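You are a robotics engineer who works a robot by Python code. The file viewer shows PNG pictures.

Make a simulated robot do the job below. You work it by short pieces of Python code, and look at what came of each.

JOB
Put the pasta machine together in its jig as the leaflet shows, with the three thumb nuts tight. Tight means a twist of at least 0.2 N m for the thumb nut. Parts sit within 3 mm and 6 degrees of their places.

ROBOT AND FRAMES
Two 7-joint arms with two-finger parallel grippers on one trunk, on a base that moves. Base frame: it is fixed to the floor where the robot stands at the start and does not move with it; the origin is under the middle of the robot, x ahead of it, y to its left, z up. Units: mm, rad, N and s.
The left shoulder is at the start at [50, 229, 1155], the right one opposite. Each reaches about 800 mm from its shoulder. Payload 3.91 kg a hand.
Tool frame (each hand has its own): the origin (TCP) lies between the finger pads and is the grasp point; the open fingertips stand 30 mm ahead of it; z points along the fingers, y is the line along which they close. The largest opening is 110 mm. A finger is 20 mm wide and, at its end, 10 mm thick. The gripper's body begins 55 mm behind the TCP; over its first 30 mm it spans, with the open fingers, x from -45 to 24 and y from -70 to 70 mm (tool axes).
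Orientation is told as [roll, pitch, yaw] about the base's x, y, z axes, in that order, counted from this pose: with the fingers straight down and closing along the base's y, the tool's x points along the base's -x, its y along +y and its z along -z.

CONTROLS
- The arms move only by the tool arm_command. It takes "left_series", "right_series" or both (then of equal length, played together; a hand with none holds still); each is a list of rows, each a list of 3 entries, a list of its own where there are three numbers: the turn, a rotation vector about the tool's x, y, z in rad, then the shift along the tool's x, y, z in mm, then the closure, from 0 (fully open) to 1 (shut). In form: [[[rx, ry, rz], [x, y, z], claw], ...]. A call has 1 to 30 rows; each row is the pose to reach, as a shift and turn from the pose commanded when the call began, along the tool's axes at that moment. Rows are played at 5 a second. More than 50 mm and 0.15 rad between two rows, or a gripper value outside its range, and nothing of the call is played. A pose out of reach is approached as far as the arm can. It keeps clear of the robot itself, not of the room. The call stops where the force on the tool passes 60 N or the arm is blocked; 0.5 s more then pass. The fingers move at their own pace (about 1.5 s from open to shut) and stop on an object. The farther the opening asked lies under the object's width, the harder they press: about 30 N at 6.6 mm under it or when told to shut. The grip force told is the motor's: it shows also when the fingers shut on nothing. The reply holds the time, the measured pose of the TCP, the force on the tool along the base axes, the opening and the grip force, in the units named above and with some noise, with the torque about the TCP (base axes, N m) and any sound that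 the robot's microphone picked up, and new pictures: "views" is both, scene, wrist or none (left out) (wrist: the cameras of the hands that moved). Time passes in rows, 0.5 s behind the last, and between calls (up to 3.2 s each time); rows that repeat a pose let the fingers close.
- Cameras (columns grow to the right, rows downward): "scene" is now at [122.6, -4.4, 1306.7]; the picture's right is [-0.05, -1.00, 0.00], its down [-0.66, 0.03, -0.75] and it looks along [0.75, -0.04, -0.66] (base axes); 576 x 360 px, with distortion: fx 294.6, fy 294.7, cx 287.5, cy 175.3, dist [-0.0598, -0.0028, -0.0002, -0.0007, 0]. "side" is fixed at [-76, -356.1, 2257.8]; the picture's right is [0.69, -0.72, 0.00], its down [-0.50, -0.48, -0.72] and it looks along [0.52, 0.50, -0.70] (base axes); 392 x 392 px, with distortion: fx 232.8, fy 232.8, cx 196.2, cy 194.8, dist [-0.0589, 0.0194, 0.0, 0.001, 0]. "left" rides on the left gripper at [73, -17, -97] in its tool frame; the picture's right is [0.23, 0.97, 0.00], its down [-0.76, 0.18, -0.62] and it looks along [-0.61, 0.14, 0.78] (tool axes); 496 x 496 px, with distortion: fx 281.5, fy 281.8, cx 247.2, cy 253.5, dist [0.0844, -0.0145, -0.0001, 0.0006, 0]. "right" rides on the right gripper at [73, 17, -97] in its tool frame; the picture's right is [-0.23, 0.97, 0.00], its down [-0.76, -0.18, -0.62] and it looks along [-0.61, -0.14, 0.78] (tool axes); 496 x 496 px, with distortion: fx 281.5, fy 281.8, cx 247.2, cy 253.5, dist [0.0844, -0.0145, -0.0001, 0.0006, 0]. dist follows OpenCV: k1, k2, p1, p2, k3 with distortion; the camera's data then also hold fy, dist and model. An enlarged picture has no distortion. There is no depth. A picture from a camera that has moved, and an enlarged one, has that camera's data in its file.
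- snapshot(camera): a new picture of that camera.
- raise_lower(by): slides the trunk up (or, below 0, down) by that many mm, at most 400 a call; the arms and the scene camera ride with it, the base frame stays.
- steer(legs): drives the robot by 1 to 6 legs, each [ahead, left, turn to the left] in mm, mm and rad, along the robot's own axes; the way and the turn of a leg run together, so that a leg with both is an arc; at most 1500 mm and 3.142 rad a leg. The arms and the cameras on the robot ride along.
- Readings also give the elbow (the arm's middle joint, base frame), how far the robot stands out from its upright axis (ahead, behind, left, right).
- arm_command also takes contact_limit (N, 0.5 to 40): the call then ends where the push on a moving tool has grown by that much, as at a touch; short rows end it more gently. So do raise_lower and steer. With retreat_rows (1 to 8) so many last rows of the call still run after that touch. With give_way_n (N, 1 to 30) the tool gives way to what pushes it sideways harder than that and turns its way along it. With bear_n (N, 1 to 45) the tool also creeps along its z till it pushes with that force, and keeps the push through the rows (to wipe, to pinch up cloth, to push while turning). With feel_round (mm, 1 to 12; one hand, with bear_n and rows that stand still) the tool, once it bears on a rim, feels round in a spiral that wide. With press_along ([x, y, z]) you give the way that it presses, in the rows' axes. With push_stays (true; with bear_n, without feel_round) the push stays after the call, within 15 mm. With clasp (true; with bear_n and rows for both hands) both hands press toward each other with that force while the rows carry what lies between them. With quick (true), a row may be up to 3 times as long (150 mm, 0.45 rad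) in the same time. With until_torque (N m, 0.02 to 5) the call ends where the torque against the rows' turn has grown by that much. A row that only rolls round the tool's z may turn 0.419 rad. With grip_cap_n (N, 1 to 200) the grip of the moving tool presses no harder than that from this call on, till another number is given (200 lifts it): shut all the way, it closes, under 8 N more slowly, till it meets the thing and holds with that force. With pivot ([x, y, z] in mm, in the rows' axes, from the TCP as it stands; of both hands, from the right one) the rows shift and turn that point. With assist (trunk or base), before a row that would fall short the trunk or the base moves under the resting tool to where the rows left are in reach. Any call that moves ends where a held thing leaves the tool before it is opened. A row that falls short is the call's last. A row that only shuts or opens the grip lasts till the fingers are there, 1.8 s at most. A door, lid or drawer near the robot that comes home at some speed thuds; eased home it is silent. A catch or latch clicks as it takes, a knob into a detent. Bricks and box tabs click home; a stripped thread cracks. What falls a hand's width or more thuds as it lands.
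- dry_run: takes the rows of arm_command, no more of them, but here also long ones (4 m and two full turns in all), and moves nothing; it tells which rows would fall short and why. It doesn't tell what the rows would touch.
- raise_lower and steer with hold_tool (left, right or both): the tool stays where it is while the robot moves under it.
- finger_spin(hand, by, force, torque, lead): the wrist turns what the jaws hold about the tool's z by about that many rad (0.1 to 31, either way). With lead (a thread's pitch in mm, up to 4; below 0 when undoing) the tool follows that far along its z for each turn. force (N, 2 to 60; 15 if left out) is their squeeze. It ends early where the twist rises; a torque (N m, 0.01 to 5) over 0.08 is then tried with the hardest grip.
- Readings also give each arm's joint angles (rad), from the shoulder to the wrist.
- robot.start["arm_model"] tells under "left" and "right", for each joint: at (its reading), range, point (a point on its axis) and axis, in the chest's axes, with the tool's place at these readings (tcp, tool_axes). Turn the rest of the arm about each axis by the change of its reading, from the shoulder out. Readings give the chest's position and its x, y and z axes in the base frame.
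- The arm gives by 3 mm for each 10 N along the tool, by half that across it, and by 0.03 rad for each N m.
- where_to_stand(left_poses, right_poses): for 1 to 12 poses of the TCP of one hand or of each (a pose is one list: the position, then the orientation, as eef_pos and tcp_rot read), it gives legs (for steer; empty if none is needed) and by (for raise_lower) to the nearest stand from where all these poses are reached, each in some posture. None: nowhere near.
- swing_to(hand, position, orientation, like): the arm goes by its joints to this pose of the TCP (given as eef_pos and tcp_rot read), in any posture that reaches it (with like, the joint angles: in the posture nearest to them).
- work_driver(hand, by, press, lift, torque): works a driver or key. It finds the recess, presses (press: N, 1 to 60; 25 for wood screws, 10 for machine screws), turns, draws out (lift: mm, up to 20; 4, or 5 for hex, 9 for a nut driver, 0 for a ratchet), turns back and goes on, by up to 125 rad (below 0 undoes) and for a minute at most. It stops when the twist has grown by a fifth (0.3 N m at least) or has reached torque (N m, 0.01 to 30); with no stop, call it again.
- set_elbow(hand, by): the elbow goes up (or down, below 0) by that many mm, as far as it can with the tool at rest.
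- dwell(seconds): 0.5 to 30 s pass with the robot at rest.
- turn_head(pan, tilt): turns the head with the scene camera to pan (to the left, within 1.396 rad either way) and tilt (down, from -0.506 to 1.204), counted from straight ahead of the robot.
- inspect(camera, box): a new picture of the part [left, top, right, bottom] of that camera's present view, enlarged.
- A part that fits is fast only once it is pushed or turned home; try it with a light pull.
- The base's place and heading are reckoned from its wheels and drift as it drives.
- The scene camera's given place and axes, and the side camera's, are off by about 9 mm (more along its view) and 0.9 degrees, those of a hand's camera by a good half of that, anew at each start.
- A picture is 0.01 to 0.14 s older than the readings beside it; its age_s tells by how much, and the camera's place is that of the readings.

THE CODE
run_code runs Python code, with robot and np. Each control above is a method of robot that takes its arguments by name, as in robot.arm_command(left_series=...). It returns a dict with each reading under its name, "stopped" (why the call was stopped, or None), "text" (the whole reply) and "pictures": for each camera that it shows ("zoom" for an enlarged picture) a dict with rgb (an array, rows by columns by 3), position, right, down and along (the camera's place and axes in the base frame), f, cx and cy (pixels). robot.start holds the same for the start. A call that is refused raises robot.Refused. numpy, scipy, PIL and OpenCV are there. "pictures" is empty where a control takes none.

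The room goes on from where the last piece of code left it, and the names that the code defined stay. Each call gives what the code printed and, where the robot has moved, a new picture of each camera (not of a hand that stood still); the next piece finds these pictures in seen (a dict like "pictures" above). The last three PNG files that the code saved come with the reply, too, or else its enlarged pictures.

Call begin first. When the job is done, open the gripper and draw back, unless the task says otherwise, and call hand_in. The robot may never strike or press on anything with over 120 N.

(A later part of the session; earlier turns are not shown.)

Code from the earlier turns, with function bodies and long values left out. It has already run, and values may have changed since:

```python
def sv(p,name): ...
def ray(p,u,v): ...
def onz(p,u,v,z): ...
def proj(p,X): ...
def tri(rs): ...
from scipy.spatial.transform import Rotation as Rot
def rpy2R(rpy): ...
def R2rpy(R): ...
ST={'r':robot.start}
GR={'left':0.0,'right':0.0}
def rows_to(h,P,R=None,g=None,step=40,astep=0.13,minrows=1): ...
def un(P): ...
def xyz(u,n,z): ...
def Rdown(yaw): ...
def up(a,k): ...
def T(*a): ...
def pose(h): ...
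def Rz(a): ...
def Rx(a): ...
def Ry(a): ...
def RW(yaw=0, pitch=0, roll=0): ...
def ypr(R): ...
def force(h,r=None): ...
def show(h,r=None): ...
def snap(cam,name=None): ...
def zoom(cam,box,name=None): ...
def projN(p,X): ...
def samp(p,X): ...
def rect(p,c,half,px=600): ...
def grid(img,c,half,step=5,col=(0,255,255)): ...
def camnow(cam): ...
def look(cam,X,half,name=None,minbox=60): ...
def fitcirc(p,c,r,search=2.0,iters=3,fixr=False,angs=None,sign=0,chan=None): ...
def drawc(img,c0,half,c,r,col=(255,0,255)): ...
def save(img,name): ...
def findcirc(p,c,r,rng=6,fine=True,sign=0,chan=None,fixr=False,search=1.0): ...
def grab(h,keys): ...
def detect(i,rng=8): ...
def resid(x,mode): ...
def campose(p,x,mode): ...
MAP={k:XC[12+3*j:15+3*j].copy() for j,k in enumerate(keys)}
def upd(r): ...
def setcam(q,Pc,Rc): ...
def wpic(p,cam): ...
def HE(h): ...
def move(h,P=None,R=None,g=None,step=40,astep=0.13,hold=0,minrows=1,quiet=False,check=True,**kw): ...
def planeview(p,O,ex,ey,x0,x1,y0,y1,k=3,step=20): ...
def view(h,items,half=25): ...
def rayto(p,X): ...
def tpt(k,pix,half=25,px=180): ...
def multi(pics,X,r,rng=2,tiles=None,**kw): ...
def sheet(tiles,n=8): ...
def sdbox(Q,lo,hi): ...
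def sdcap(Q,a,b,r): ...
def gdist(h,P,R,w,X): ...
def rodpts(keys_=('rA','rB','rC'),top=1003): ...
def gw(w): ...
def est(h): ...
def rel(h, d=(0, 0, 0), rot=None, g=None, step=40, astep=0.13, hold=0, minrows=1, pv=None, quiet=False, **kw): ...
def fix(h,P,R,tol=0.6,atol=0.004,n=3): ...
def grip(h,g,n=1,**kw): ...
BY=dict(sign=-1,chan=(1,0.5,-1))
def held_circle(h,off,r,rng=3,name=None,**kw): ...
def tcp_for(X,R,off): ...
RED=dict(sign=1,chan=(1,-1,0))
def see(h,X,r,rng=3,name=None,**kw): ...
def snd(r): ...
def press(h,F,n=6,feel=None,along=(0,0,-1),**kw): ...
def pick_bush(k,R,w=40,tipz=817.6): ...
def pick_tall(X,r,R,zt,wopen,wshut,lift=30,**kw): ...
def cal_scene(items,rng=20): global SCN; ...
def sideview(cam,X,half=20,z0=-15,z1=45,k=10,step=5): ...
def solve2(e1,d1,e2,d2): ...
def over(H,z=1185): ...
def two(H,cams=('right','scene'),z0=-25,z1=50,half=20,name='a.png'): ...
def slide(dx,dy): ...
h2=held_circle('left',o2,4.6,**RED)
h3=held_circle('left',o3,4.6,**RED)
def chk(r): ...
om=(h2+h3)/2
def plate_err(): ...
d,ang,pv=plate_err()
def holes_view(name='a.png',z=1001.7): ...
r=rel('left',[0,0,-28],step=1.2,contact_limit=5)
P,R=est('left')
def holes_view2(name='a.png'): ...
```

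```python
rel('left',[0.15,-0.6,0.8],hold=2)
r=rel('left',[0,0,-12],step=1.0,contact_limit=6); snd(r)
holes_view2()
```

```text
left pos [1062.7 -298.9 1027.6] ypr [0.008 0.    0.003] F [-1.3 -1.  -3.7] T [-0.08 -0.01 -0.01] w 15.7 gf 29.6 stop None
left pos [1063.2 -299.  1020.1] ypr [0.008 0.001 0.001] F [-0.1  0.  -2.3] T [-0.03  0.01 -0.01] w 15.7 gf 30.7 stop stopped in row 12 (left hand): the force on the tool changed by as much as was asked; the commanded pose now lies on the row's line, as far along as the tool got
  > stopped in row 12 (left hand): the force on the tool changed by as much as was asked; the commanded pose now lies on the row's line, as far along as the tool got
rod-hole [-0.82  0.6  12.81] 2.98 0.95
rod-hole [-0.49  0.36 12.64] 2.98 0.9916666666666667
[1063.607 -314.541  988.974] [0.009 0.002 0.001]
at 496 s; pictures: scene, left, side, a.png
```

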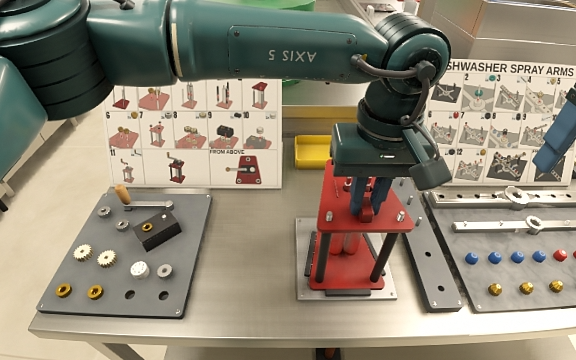

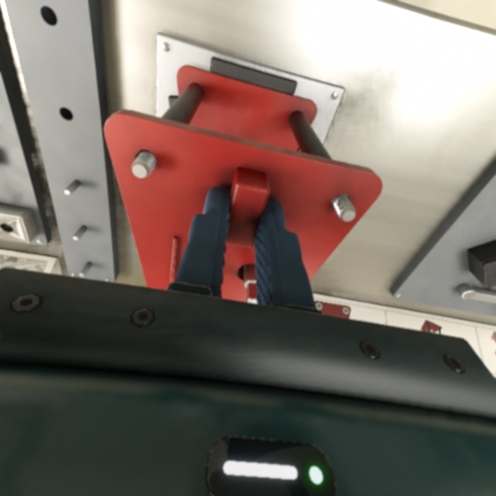

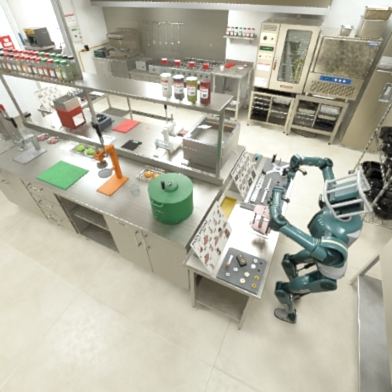

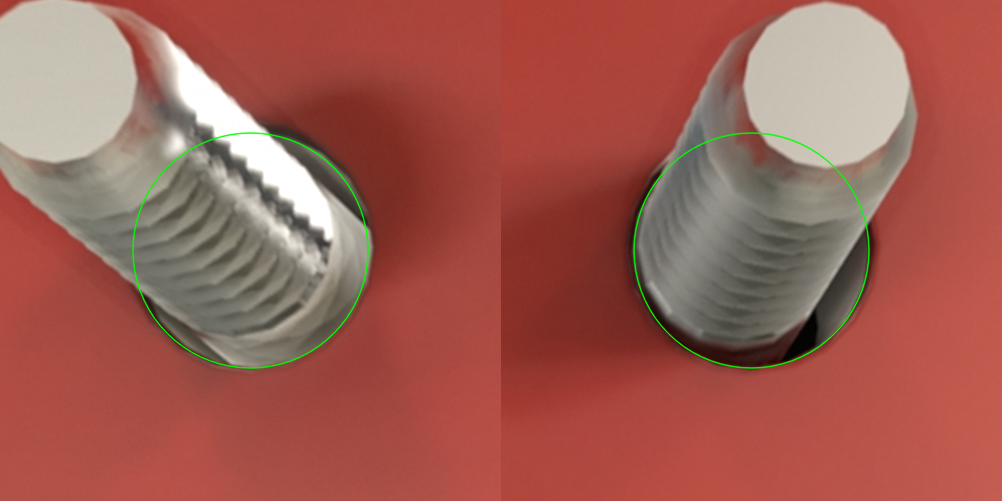

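```python
r=press('left',8,6)
rel('left',[0,0,2],hold=1)
grip('left',gw(34),2)
rel('left',[0,0,60],step=8,contact_limit=5)
move('left',[1045,-265,1120],RW(0,-0.1),g=0,hold=2)
X=np.array([1061,-255,989.]);p=look('left',X,90); save(grid(rect(p,X,90,900),X,90,20),'a.png')
look('scene',[1061,-260,960],110,'b.png')
```

```text
left pos [1063.3 -299.  1020.1] ypr [0.008 0.001 0.001] F [-0.3  0.3  4.1] T [-0.1   0.08  0.05] w 15.7 gf 30.4 stop None
left pos [1063.2 -299.  1020.1] ypr [0.008 0.001 0.001] F [-0.1  1.3 -0.2] T [-0.06 -0.   -0.02] w 15.7 gf 30.1 stop None
left pos [1062.2 -299.6 1018.7] ypr [0.008 0.001 0.001] F [-0.2  0.8 -1.3] T [ 0.01 -0.01  0.02] w 33.5 gf 0.2 stop None
left pos [1062.  -298.8 1079.2] ypr [0.008 0.001 0.001] F [-1.2  0.8 -0.3] T [ 0.01 -0.04 -0.04] w 33.5 gf 0.1 stop None
left pos [1045.6 -266.  1118.6] ypr [ 0.001 -0.099  0.   ] F [-0.3  0.1 -0.3] T [-0.01  0.    0.02] w 110.1 gf 0.2 stop None
at 503 s; pictures: scene, left, side, a.png, b.png
```

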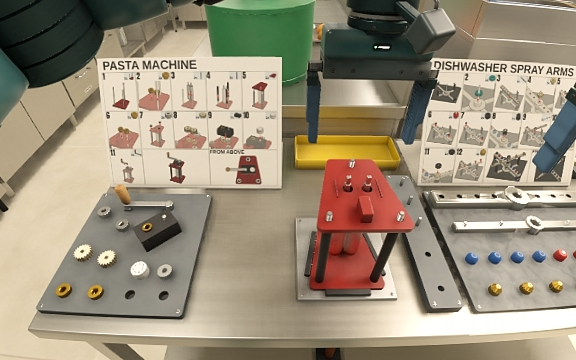

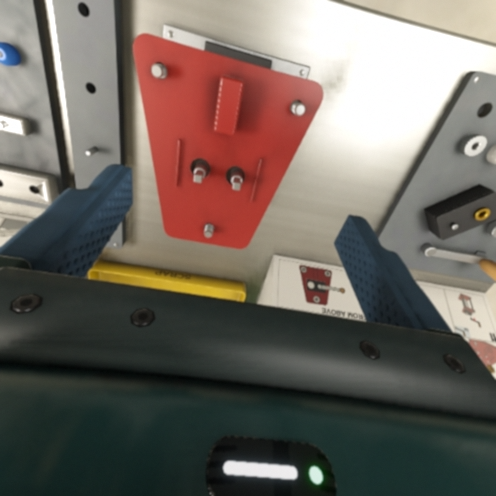

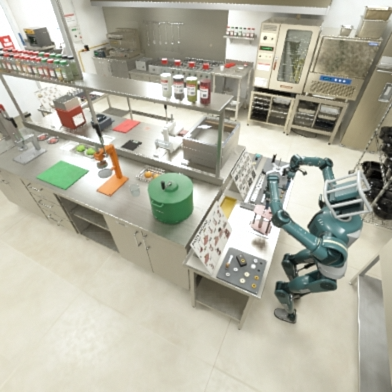

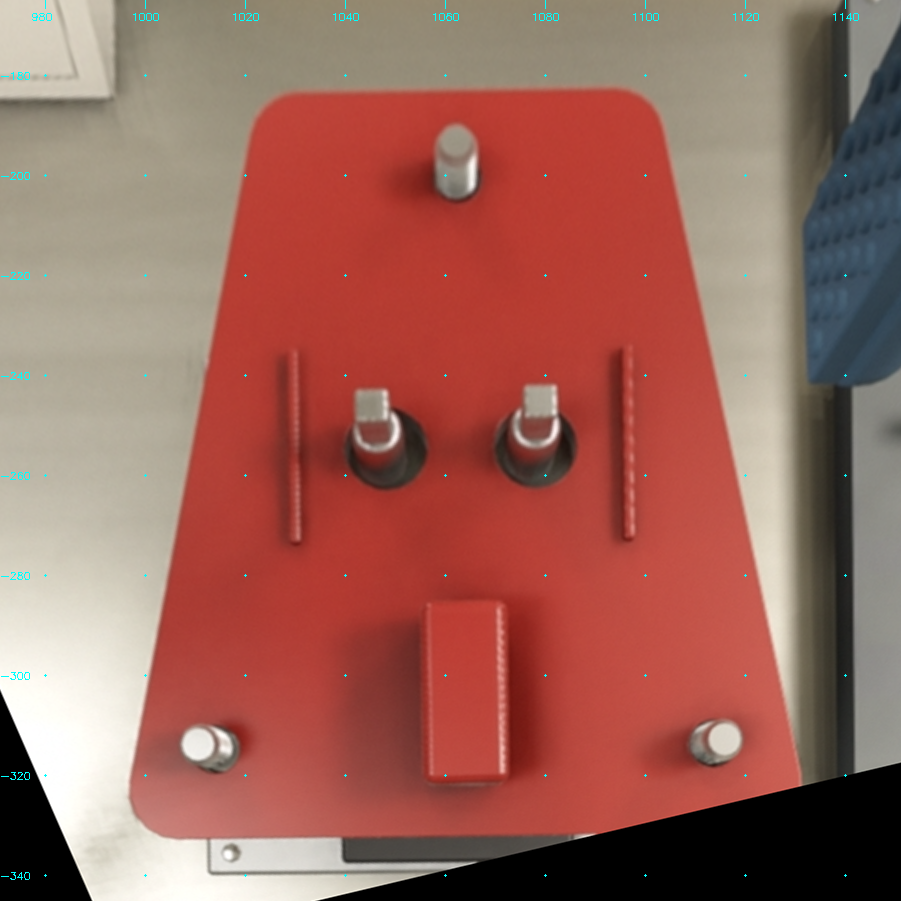

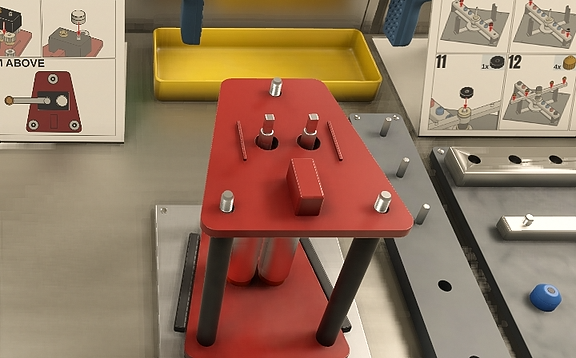

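```python
MAP['hl2']=np.array([1047.3,-253.2,989.]);MAP['hr2']=np.array([1077.3,-252.9,989.])
move('left',[700,-330,1080],RW())
off=pick_bush('b2',RW())
chk(rel('left',[0,0,180],step=25))
Rb=RW(np.pi/2); H=MAP['hl2']
def carry(h,P,R,step=25,astep=0.1,hold=2): return chk(move(h,P,R,step=step,astep=astep,hold=hold))
carry('left',[H[0],H[1],1085],Rb)
fix('left',[H[0],H[1],1078],Rb,tol=1.0)
X=np.array([1061,-253,1012.]);p=look('left',X,35); save(grid(rect(p,X,30,720),X,30,5),'b.png')
P,R=est('left'); print(P+R@off)
```

```text
left pos [ 698.8 -329.9 1081.2] ypr [0.002 0.    0.002] F [0.5 0.2 0.3] T [-0.07  0.01  0.  ] w 110.1 gf 0.1 stop None
left pos [ 623.  -352.9  948.9] ypr [0.002 0.    0.002] F [-0.4 -0.2 -0.2] T [ 0.02  0.04 -0.03] w 39.8 gf 0.1 stop None
left pos [ 621.8 -347.9  869.3] ypr [-0.    -0.002 -0.005] F [-0.3 -0.3  0.7] T [ 0.02 -0.05 -0.02] w 39.8 gf 0.1 stop None
see [ 621.54 -349.17  825.53] 12.04 1.0 d [-0.26  0.57  0.  ]
left pos [ 621.6 -348.3  847.7] ypr [ 0.002 -0.001  0.003] F [ 0.6  0.1 -0.3] T [-0.03  0.01  0.  ] w 39.8 gf 0.0 stop None
left pos [ 621.6 -348.4  847.6] ypr [ 0.002 -0.001  0.003] F [ 0.1 -0.1 -0.7] T [-0.03 -0.02 -0.01] w 22.2 gf 24.9 stop None
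[ 621.918 -348.634  825.526] 12.103891502386317 0.65 [ 0.127 -0.274 22.023] [ 621.708 -348.485  847.55 ]
left pos [ 621.7 -346.9  858.3] ypr [ 0.002 -0.001  0.005] F [-1.1  0.3 -0.1] T [0.01 0.02 0.  ] w 22.2 gf 24.8 stop None
left pos [ 620.6 -349.9  899. ] ypr [ 0.002 -0.001  0.003] F [-0.2  0.1 -0.9] T [0.01 0.03 0.02] w 22.2 gf 24.9 stop None
held [-0.26 -0.2  22.02] 11.79 0.5916666666666667
left pos [ 623.7 -348.4 1077.1] ypr [0.002 0.001 0.005] F [-0.6 -0.  -0.9] T [0.01 0.03 0.01] w 22.2 gf 25.3 stop None
left pos [1045.3 -255.  1087.7] ypr [ 1.566 -0.006 -0.001] F [ 0.3 -0.2  0.3] T [0.03 0.   0.03] w 22.2 gf 25.0 stop None
fix left [1045.9 -252.3 1078.5] [ 1.569 -0.006 -0.001] err [-1.4  0.9  0.5]
[1045.739 -252.034 1056.483]
at 521 s; pictures: scene, left, side, a.png, b.png
```

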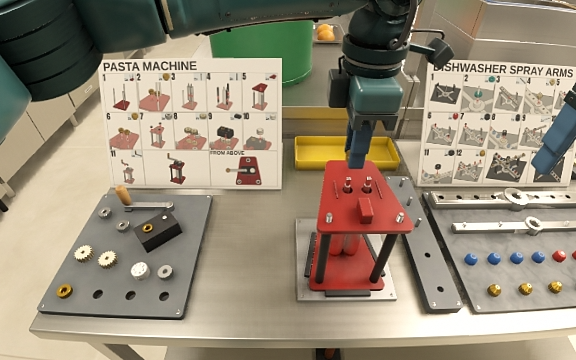

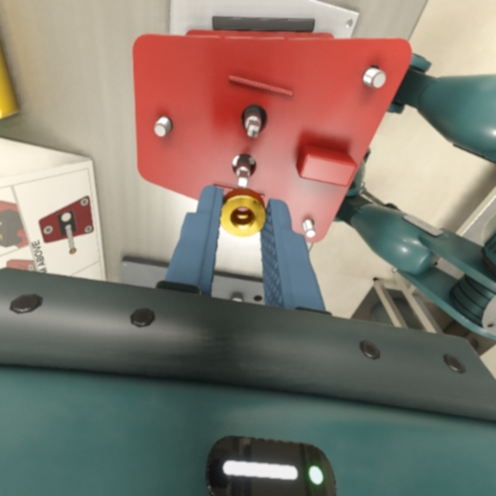

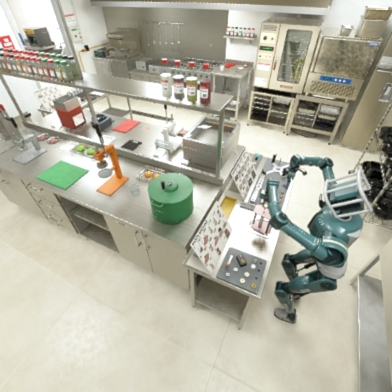

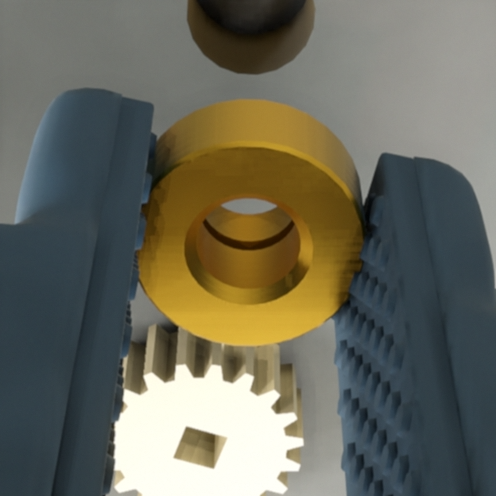

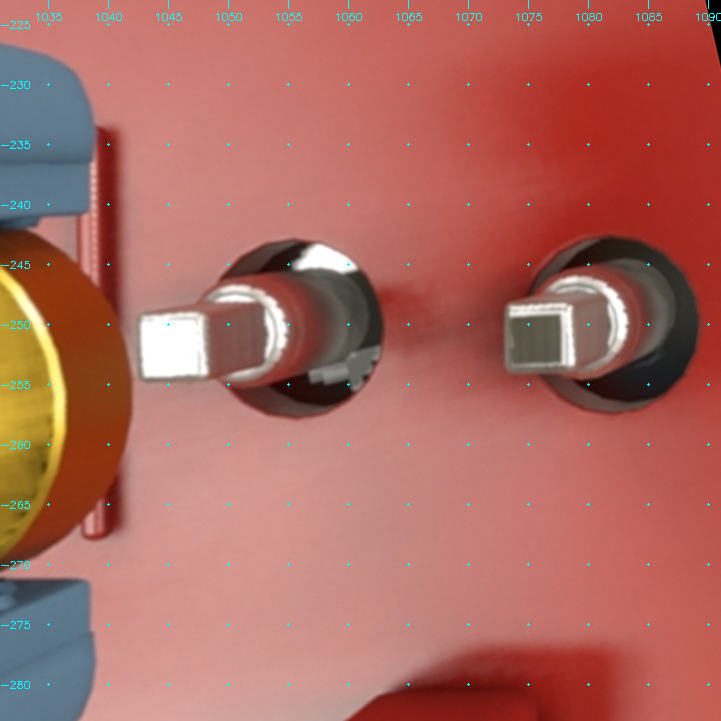

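```python
cl=see('left',MAP['hl2'],8.2,**RED); cr=see('left',MAP['hr2'],8.2,**RED)
P,R=est('left'); b0=P+R@off
chk(rel('left',[1045.6-b0[0],-251.9-b0[1],-22],step=4,contact_limit=4))
r=rel('left',[0,0,-24],step=1.5,contact_limit=4,hold=1); snd(r)
P,R=est('left'); print(P+R@off); cr2=see('left',MAP['hr2'],8.2,**RED)
look('left',[1050,-252,1005],30,'a.png');look('scene',[1050,-252,1005],30,'b.png')
```

```text
see [1046.94 -252.22  989.  ] 8.28 0.82 d [-0.36  0.98  0.  ]
see [1076.89 -251.82  989.  ] 8.33 0.86 d [-0.41  1.08  0.  ]
left pos [1046.1 -253.3 1056.2] ypr [ 1.567 -0.006 -0.003] F [ 0.3 -0.4 -0.6] T [0. 0. 0.] w 22.2 gf 24.7 stop None
left pos [1046.  -251.7 1032.6] ypr [ 1.567 -0.006 -0.001] F [-0.2 -0.3  0.3] T [-0.03  0.02  0.  ] w 22.2 gf 24.9 stop None
[1046.083 -251.905 1010.794]
see [1077.44 -251.73  989.  ] 8.35 0.82 d [0.14 1.17 0.  ]
at 527 s; pictures: scene, left, side, a.png, b.png
```

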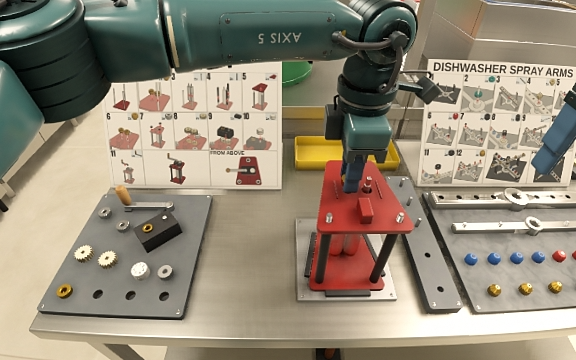

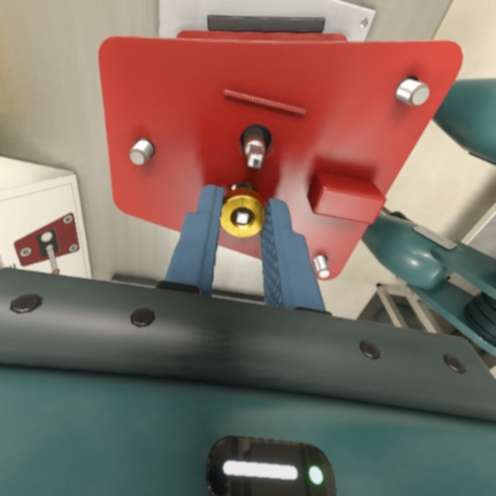

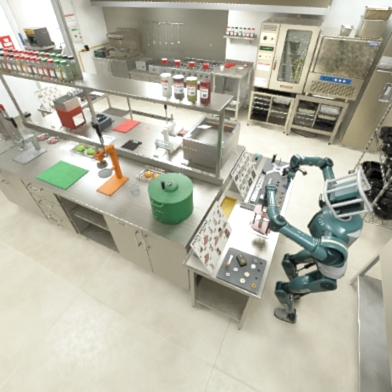

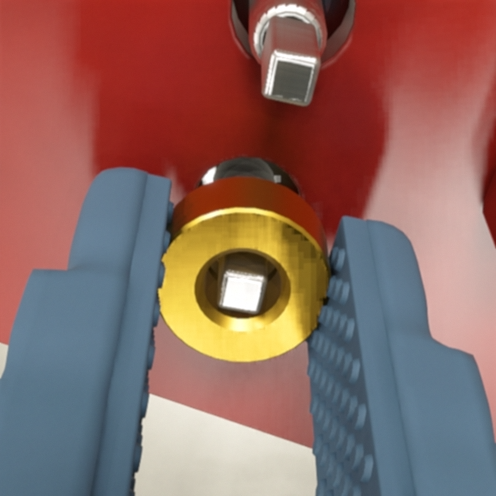

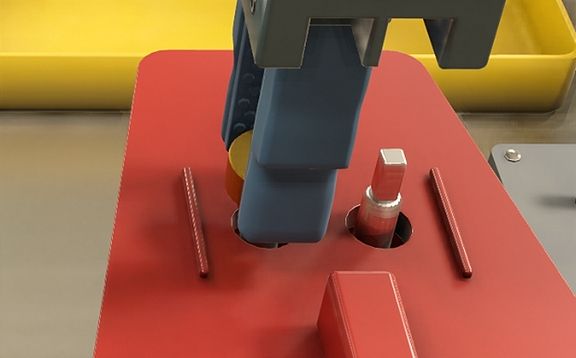

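```python
rel('left',[1.3,-0.2,0],hold=2)
r=rel('left',[0,0,-16],step=1.0,contact_limit=5); snd(r)
P,R=est('left'); print(P+R@off); cr2=see('left',MAP['hr2'],8.2,**RED)
```

```text
left pos [1047.2 -252.6 1032.1] ypr [ 1.569 -0.006 -0.001] F [-0.5  0.4 -0.9] T [-0.01 -0.01 -0.02] w 22.2 gf 25.3 stop None
left pos [1046.8 -252.8 1018.2] ypr [ 1.567 -0.006 -0.001] F [-0.3 -0.  -0.3] T [0.02 0.06 0.01] w 22.2 gf 24.8 stop stopped in row 17 (left hand): the force on the tool changed by as much as was asked; the commanded pose now lies on the row's line, as far along as the tool got
  > stopped in row 17 (left hand): the force on the tool changed by as much as was asked; the commanded pose now lies on the row's line, as far along as the tool got
[1046.381 -253.572  995.752]
see [1077.8  -252.86  989.  ] 8.25 0.82 d [0.5  0.04 0.  ]
at 531 s; pictures: scene, left, side, 1051_zoom.png
```

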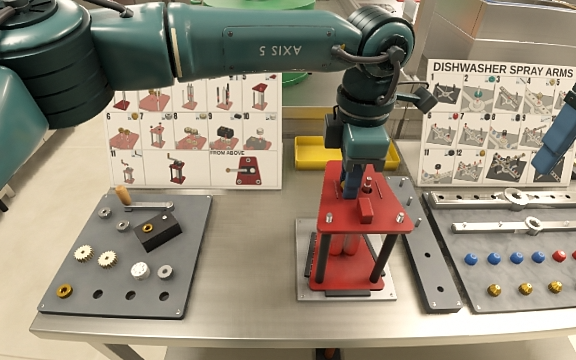

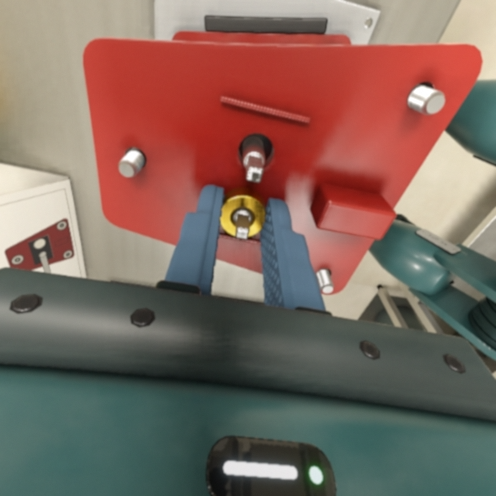

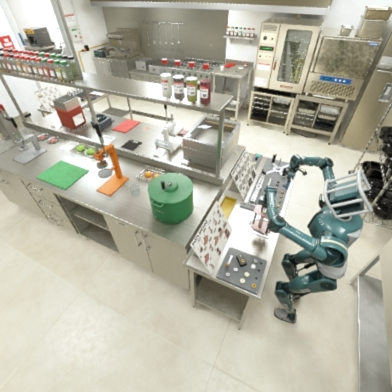

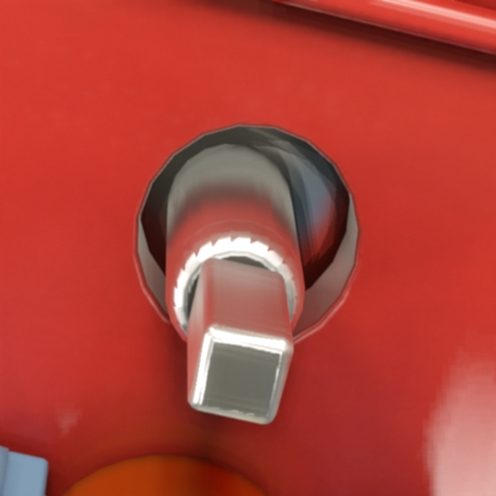

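```python
r=press('left',8,5)
rel('left',[0,0,2],hold=1)
grip('left',gw(32),2)
rel('left',[0,0,45],step=6,contact_limit=5,hold=1)
for z in(997,999): c=see('left',[1047.3,-252.5,z],12,**BY); 
cr=see('left',MAP['hr2'],8.2,**RED)
rel('left',[0,0,25],quiet=True)
look('scene',[1060,-252,1000],40,'c.png')
move('left',[700,-330,1085],RW())
off=pick_bush('b1',RW())
chk(rel('left',[0,0,180],step=25))
H=MAP['hr2']
carry('left',[H[0],H[1],1085],Rb)
fix('left',[H[0],H[1],1080],Rb,tol=1.0)
X=np.array([1076,-253,1012.]);p=look('left',X,15); save(grid(rect(p,X,12,600),X,12,2),'b.png')
cr=see('left',MAP['hr2'],8.2,**RED)
P,R=est('left'); print(P+R@off)
```

```text
left pos [1046.9 -252.8 1018.1] ypr [ 1.569 -0.004 -0.001] F [-2.9  0.2  8.4] T [-0.07  0.14 -0.04] w 22.2 gf 25.6 stop None
left pos [1046.9 -252.8 1018.2] ypr [ 1.569 -0.004 -0.001] F [-2.5 -0.5  4.5] T [-0.03  0.12 -0.02] w 22.2 gf 25.3 stop None
left pos [1046.8 -252.9 1018.2] ypr [ 1.567 -0.006 -0.001] F [-0.8 -0.1 -1. ] T [0.02 0.   0.  ] w 32.1 gf 0.0 stop None
left pos [1046.8 -252.4 1062.7] ypr [ 1.567 -0.006 -0.001] F [-0.6 -0.9 -1. ] T [-0.04  0.01 -0.03] w 32.1 gf 0.1 stop None
see [1044.86 -252.29  997.  ] 11.84 0.72 d [-2.44  0.21  0.  ]
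see [1046.03 -252.05  999.  ] 11.92 0.81 d [-1.27  0.45  0.  ]
see [1076.29 -251.89  989.  ] 8.35 0.84 d [-1.01  1.01  0.  ]
left pos [ 700.6 -333.2 1087. ] ypr [-0.002  0.001  0.   ] F [ 0.1 -0.1  0.1] T [-0.   -0.01 -0.04] w 32.1 gf 0.1 stop None
left pos [ 561.7 -348.1  947.7] ypr [ 0.004 -0.001 -0.001] F [ 0.1 -0.5 -0.4] T [-0.   -0.01  0.05] w 40.1 gf 0.0 stop None
left pos [ 561.3 -351.   870.3] ypr [-0.006 -0.004  0.   ] F [ 0.2 -0.5 -0.4] T [ 0.   -0.02  0.04] w 40.1 gf 0.0 stop None
see [ 561.61 -349.69  826.22] 12.02 1.0 d [-0.71  0.14  0.  ]
left pos [ 561.5 -349.5  847.1] ypr [0.004 0.007 0.001] F [-1.1 -0.8  0.2] T [ 0.01  0.02 -0.01] w 40.1 gf 0.1 stop None
left pos [ 561.5 -349.6  847.2] ypr [0.004 0.007 0.001] F [-0.3 -0.8  0.3] T [0.01 0.02 0.  ] w 22.8 gf 26.7 stop None
[ 561.967 -349.685  826.222] 11.967284938016931 0.6833333333333333 [-0.052 -0.477 21.01 ] [ 561.502 -349.871  847.232]
left pos [ 562.4 -350.   859.4] ypr [0.004 0.007 0.001] F [-0.2  0.2 -0.2] T [-0.04  0.   -0.01] w 22.8 gf 26.6 stop None
left pos [ 561.8 -350.5  899.2] ypr [0.004 0.007 0.001] F [ 0.4  0.4 -0.7] T [ 0.03  0.01 -0.04] w 22.8 gf 26.8 stop None
held [-0.42 -0.41 21.01] 11.66 0.6333333333333333
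left pos [ 563.5 -347.5 1080.1] ypr [0.004 0.007 0.001] F [ 0.6 -0.4  0.4] T [-0.01 -0.02  0.  ] w 22.8 gf 26.3 stop None
left pos [1078.6 -253.1 1082.4] ypr [1.572 0.004 0.001] F [ 0.  -0.2 -1. ] T [-0.01 -0.01  0.  ] w 22.5 gf 26.1 stop None
fix left [1078.  -252.8 1080. ] [1.568 0.001 0.   ] err [ 0.7  0.1 -0. ]
see [1077.94 -252.09  989.  ] 8.27 0.81 d [0.64 0.81 0.  ]
[1077.532 -252.408 1058.975]
at 556 s; pictures: scene, left, side, c.png, a.png, b.png
```

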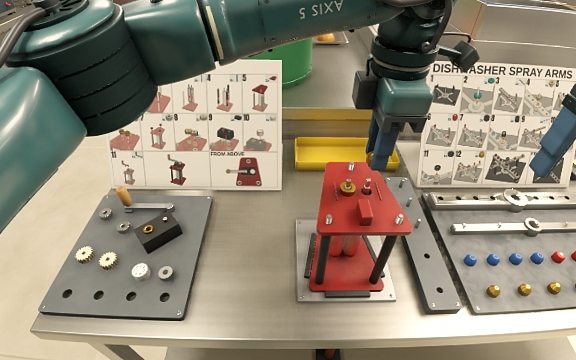

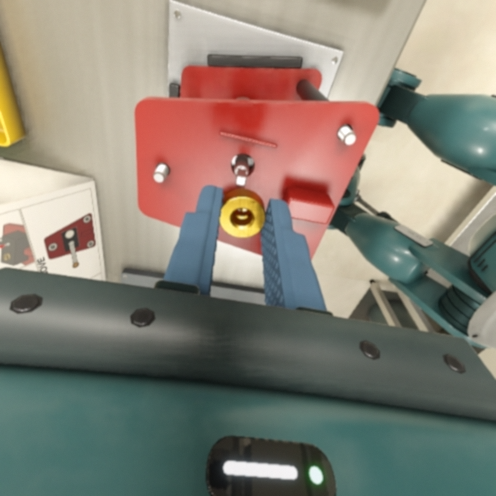

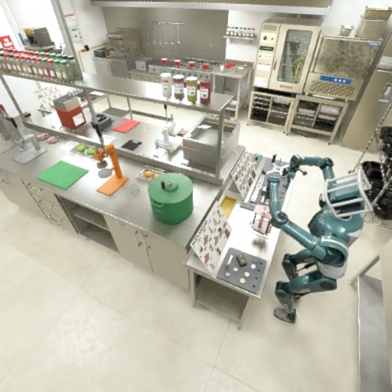

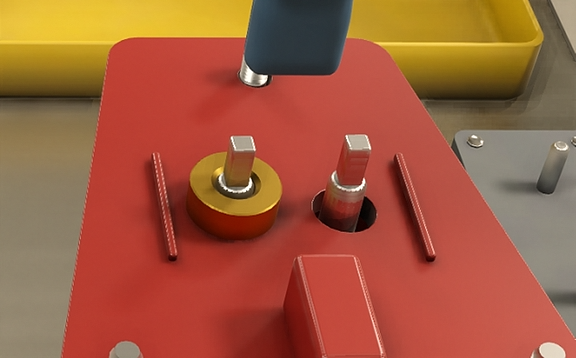

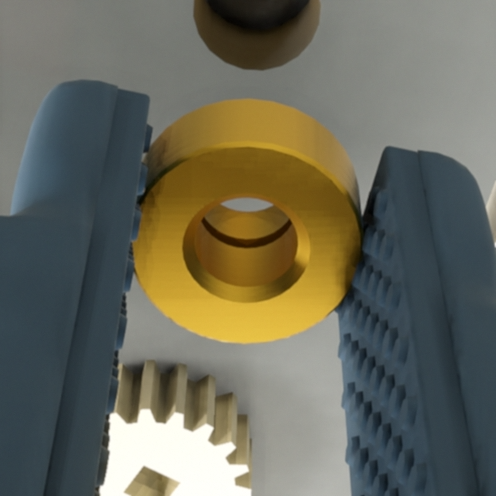

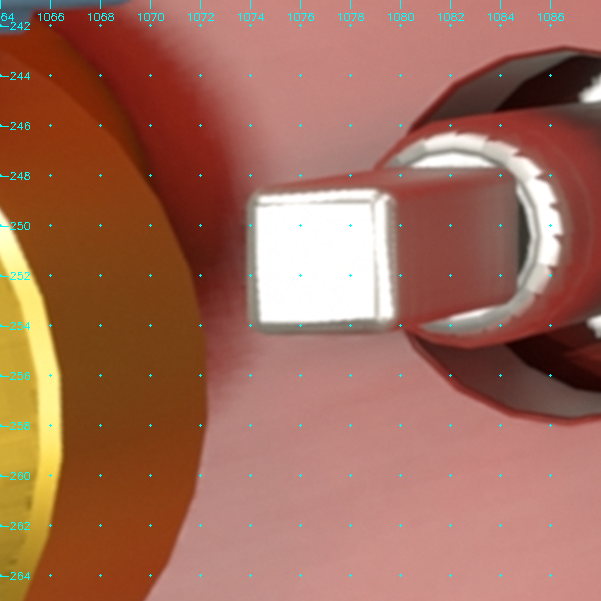

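```python
chk(rel('left',[-0.7,0.8,-24],step=4,contact_limit=4))
r=rel('left',[0,0,-24],step=1.5,contact_limit=4,hold=1); snd(r)
if not r['stopped']:
    rel('left',[1.1,-0.6,0],hold=2)
    r=rel('left',[0,0,-17],step=1.0,contact_limit=5); snd(r)
P,R=est('left'); print(P+R@off)
look('scene',[1065,-252,1000],35,'b.png')
```

```text
left pos [1075.6 -252.4 1056.3] ypr [ 1.568 -0.    -0.001] F [ 0.   0.5 -1.2] T [-0.01  0.   -0.04] w 22.5 gf 26.3 stop None
left pos [1077.4 -252.4 1031.6] ypr [ 1.568 -0.    -0.001] F [-0.3 -0.6 -0.6] T [ 0.03 -0.01 -0.01] w 22.5 gf 26.3 stop None
left pos [1076.9 -254.6 1031.5] ypr [ 1.568 -0.    -0.001] F [-0.9 -0.7  0.2] T [ 0.05  0.02 -0.01] w 22.5 gf 25.6 stop None
left pos [1078.3 -252.4 1020. ] ypr [ 1.568 -0.    -0.001] F [-0.5 -0.2  0.2] T [-0.01  0.   -0.03] w 22.5 gf 26.1 stop stopped in row 16 (left hand): the force on the tool changed by as much as was asked; the commanded pose now lies on the row's line, as far along as the tool got
  > stopped in row 16 (left hand): the force on the tool changed by as much as was asked; the commanded pose now lies on the row's line, as far along as the tool got
[1077.665 -252.655  999.082]
at 566 s; pictures: scene, left, side, b.png
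```

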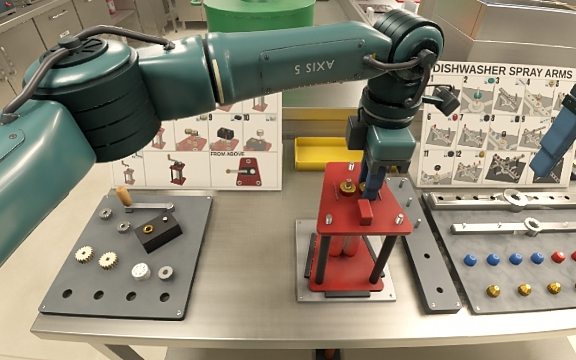

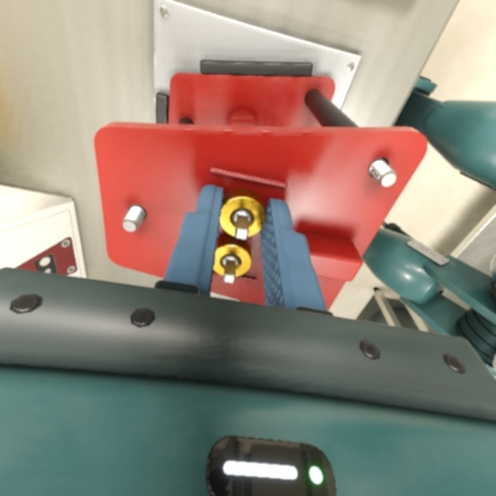

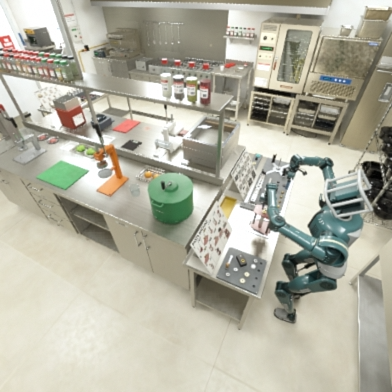

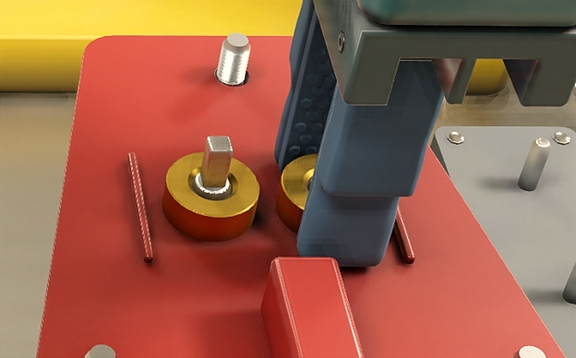

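```python
r=press('left',8,5)
rel('left',[0,0,2],hold=1)
grip('left',gw(32),2)
rel('left',[0,0,70],step=8,contact_limit=5,hold=1)
look('scene',[1060,-252,1000],40,'c.png')
def knurl(p,X,r=12.6,rng=3):
    return findcirc(p,X,r,rng,fine=False)
def pick_round(X,r,R,tipz,wopen=40,wshut=14,hover=35,finder=None,lift=45):
    finder=finder or (lambda p,X:knurl(p,X,r))
    Pg=np.array([X[0],X[1],tipz])-R[:,2]*30
    move('left',[Pg[0],Pg[1],Pg[2]+130],R,g=gw(wopen))
    move('left',Pg+[0,0,hover],R,hold=2)
    c=finder(look('left',X,r+10),X); P,Re=est('left'); print('seen',c.round(1))
    tgt=np.array([c[0],c[1],tipz])-R[:,2]*30
    rel('left',[*(tgt-P)[:2],0],Rot.from_matrix(R@Re.T).as_rotvec(),hold=1,quiet=True)
    chk(rel('left',[0,0,tgt[2]-P[2]],step=4,contact_limit=4,hold=1))
    c=finder(look('left',X,r+10),X); P,Re=est('left'); print('rel',(c-P).round(2),ypr(Re))
    if np.linalg.norm((c-P)[:2])>0.7:
        rel('left',[*(c-P)[:2],0],hold=1,quiet=True)
    grip('left',gw(wshut),3)
    c=finder(look('left',X,r+10),X); P,Re=est('left'); o=Re.T@(c-P); print('off',o.round(2),ypr(Re))
    chk(rel('left',[0,0,12],step=3,contact_limit=15))
    chk(rel('left',[0,0,lift-12],hold=1))
    P,R2=est('left'); X2=P+R2@o; p=look('left',X2,r+10); c=finder(p,X2); o=R2.T@(c-P); print('held',o.round(2))
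    save(drawc(rect(p,X2,r+6,500),X2,r+6,c,r),'a.png')
    return o,Re
move('left',[760,-310,1085],Rb)
offn,Rg=pick_round(MAP['n3'],12.6,Rb,820.0)
```

```text
left pos [1078.4 -252.4 1019.9] ypr [ 1.568 -0.002 -0.002] F [-0.8  0.1  7.8] T [-0.    0.02 -0.03] w 22.5 gf 26.0 stop None
left pos [1078.5 -252.3 1019.9] ypr [ 1.568 -0.002 -0.002] F [-0.9  0.5  4. ] T [ 0.02  0.   -0.02] w 22.5 gf 25.9 stop None
left pos [1078.4 -252.3 1020. ] ypr [ 1.568 -0.    -0.001] F [0.3 0.6 0.2] T [-0.03 -0.   -0.03] w 31.5 gf 0.1 stop None
left pos [1076.9 -254.1 1088.2] ypr [ 1.568 -0.    -0.001] F [ 0.2 -0.6 -0.2] T [-0.02 -0.    0.01] w 31.5 gf 0.1 stop None
left pos [ 760.6 -309.8 1085.1] ypr [ 1.567 -0.003 -0.   ] F [-0.3 -0.6  0.3] T [ 0.    0.   -0.01] w 31.5 gf 0.0 stop None
left pos [ 737.  -309.5  980.6] ypr [1.573 0.007 0.004] F [-0.5 -0.3  0.7] T [ 0.01 -0.01  0.01] w 39.4 gf 0.2 stop None
left pos [ 735.4 -306.9  885.6] ypr [ 1.574 -0.004 -0.004] F [ 0.4 -0.4  0.4] T [0.02 0.   0.  ] w 39.4 gf 0.0 stop None
seen [ 735.4 -308.4  831.6]
left pos [ 735.9 -308.7  850. ] ypr [ 1.573 -0.003  0.006] F [0.9 0.1 0.5] T [-0.01  0.02  0.  ] w 39.4 gf 0.2 stop None
rel [ -0.25   0.17 -18.52] [ 1.573 -0.003  0.005]
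left pos [ 735.9 -308.8  850.1] ypr [ 1.573 -0.003  0.006] F [-0.6  0.1  0.4] T [-0.01  0.01  0.05] w 25.0 gf 29.8 stop None
off [-0.48 -0.76 18.62] [ 1.573 -0.003  0.005]
left pos [ 735.5 -307.2  862.1] ypr [ 1.573 -0.003  0.006] F [-0.1 -0.7 -0.5] T [ 0.01 -0.    0.  ] w 25.0 gf 30.0 stop None
left pos [ 735.  -308.6  894.4] ypr [ 1.573 -0.004  0.008] F [ 0.2 -0.3  0.3] T [ 0.02 -0.01  0.02] w 25.0 gf 30.0 stop None
held [-0.38 -0.66 18.62]
at 583 s; pictures: scene, left, side, c.png, a.png
```

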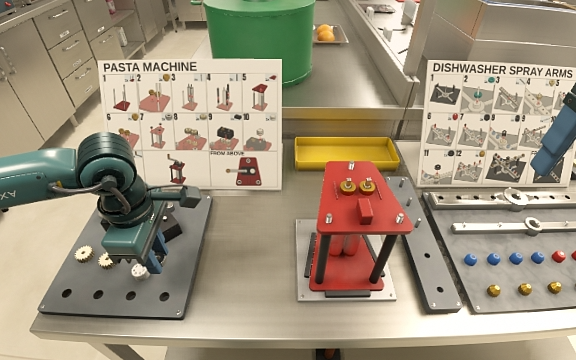

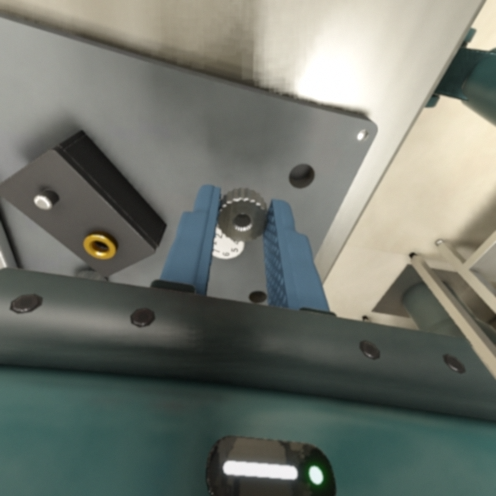

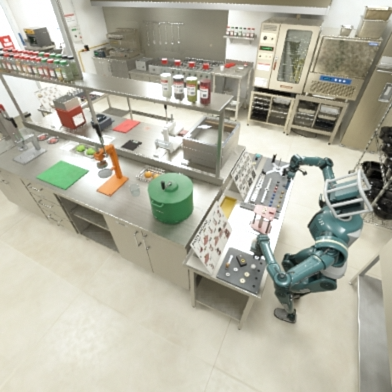

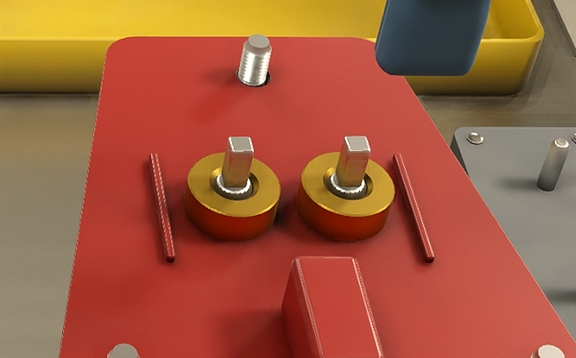

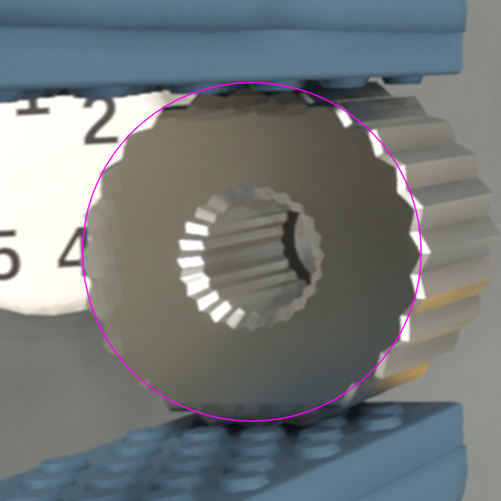

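```python
def nut_on(k,off,Rg,yaw=np.pi/2):
    H=MAP[k].copy(); H[2]=1001.8
    Rt=Rz(yaw-ypr(Rg)[0])@Rg
    chk(rel('left',[0,0,1090-pose('left')[0][2]],step=25))
    carry('left',[H[0],H[1],1090],Rt)
    P,R=est('left'); chk(rel('left',np.array([H[0],H[1],1046])-(P+Rt@off),Rot.from_matrix(Rt@R.T).as_rotvec(),step=8,hold=2))
    for i in range(2):
        c=see('left',H,3,search=0.5,name='a.png'); P,R=est('left'); d=c-(P+R@off); print('d',d.round(2),ypr(R))
        if np.linalg.norm(d[:2])<0.5: break
        rel('left',[d[0],d[1],0],hold=2,quiet=True)
    chk(rel('left',[0,0,-22],step=4,contact_limit=4))
    r=rel('left',[0,0,-20],step=1.2,contact_limit=4); snd(r)
    P,R=est('left'); print('nut top',(P+R@off).round(1))
nut_on('rA',offn,Rg)
look('left',MAP['rA']+[0,0,8],25,'b.png');look('scene',MAP['rA']+[0,0,0],25,'c.png')
```

```text
left pos [ 735.5 -308.3 1089.9] ypr [ 1.574 -0.004  0.005] F [ 0.7 -1.  -0.8] T [ 0.    0.   -0.01] w 25.0 gf 29.3 stop None
left pos [1013.8 -315.3 1087.5] ypr [ 1.566 -0.003  0.004] F [ 0.7  0.1 -0.3] T [0.01 0.01 0.  ] w 25.0 gf 30.0 stop None
left pos [1013.1 -313.2 1065.1] ypr [1.575 0.    0.006] F [-0.4  0.1 -0.1] T [ 0.01 -0.01 -0.04] w 25.0 gf 30.0 stop None
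see [1012.16 -312.56 1001.8 ] 3.0 0.97 d [-0.14  0.44  0.  ]
d [ -0.31   0.6  -44.96] [1.574 0.    0.006]
see [1012.61 -312.23 1001.8 ] 2.99 0.94 d [0.31 0.77 0.  ]
d [ -0.29  -0.52 -44.93] [ 1.575 -0.001  0.006]
left pos [1013.1 -313.1 1042.7] ypr [ 1.575 -0.001  0.006] F [-0.3  0.1 -1.6] T [ 0.01 -0.    0.01] w 25.0 gf 30.3 stop None
left pos [1011.8 -313.3 1026.2] ypr [ 1.572 -0.002  0.005] F [-0.2  0.9  0.8] T [ 0.01  0.02 -0.03] w 25.0 gf 30.0 stop stopped in row 17 (left hand): the force on the tool changed by as much as was asked; the commanded pose now lies on the row's line, as far along as the tool got
  > stopped in row 17 (left hand): the force on the tool changed by as much as was asked; the commanded pose now lies on the row's line, as far along as the tool got
nut top [1011.8 -313.3 1007.6]
at 596 s; pictures: scene, left, side, a.png, b.png, c.png
```

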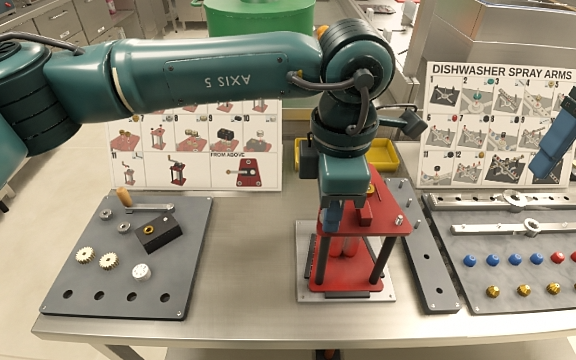

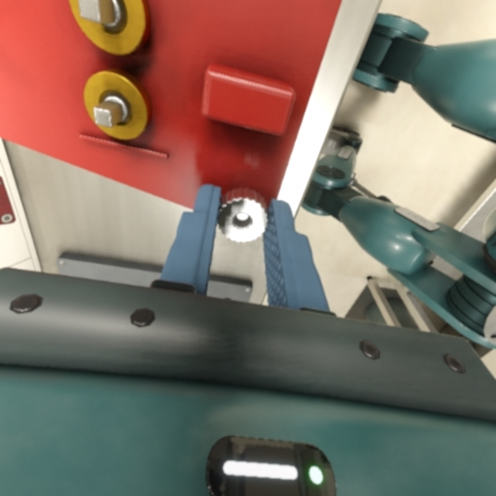

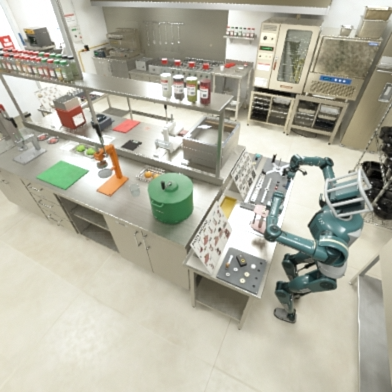

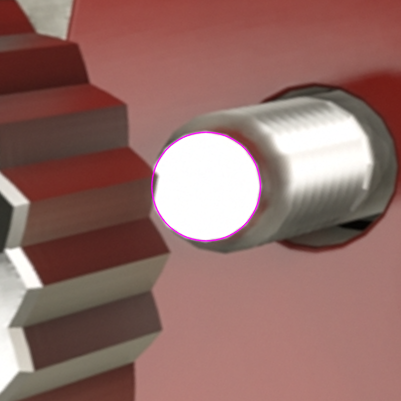

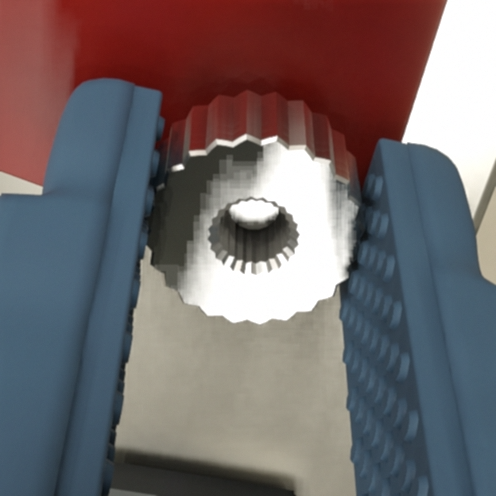

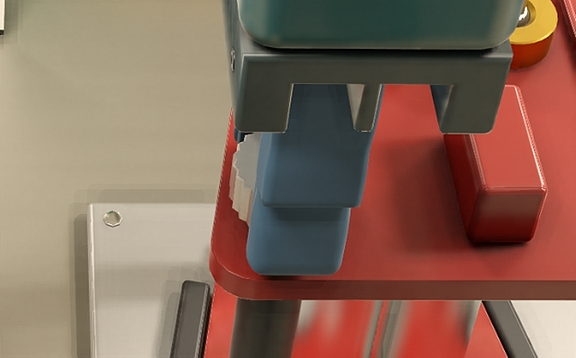

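```python
r=upd(robot.finger_spin(hand='left',by=6.3,force=15,torque=0.35,lead=1.25)); snd(r); show('left'); print([k for k in r if k not in ST['r'] or k not in robot.start])
GR['left']=gw(r['left_grip_width'])
look('scene',MAP['rA']+[0,0,-5],25,'c.png');look('left',MAP['rA']+[0,0,0],25,'b.png')
```

```text
> fingers rolled: 6.301
  > strokes: 4
left pos [1012.8 -312.3 1024.8] ypr [1.551 0.    0.005] F [ 0.5  0.6 -0.1] T [0.02 0.02 0.01] w 39.2 gf 0.0 stop None
['left_mean force', 'right_mean force', 'fingers rolled', 'strokes']
at 621 s; pictures: scene, left, side, c.png, b.png
```

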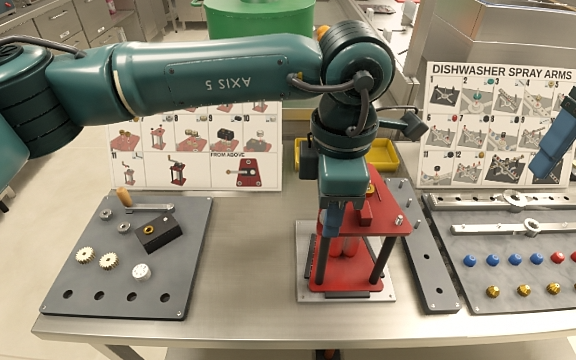

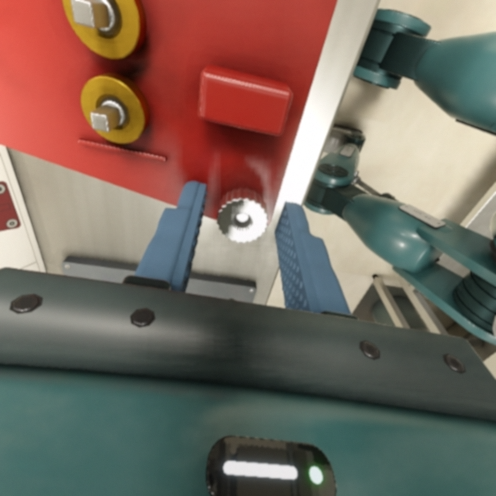

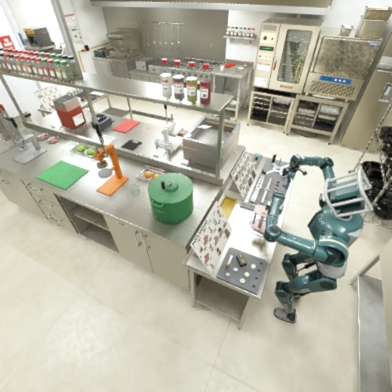

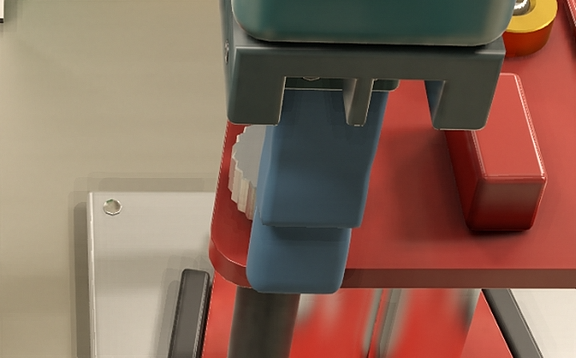

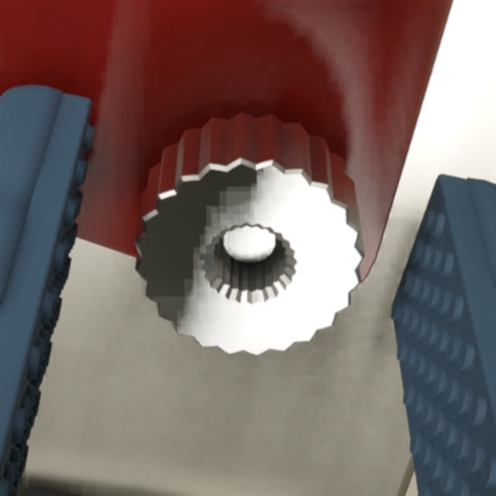

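```python
r=upd(robot.finger_spin(hand='left',by=19,force=15,torque=0.35,lead=1.25)); snd(r); show('left')
GR['left']=gw(r['left_grip_width'])
look('scene',MAP['rA']+[0,0,-5],25,'c.png');look('left',MAP['rA']+[0,0,0],25,'b.png')
```

```text
> fingers rolled: 13.265
  > strokes: 7
  > stopped: it turns too hard, or the strokes slip, at about 0.28 N m
left pos [1012.  -312.3 1021.9] ypr [ 0.751 -0.021  0.002] F [-0.6  0.6 -0.5] T [-0.02  0.01 -0.02] w 39.2 gf 0.0 stop it turns too hard, or the strokes slip, at about 0.28 N m
at 677 s; pictures: scene, left, side, c.png, b.png
```

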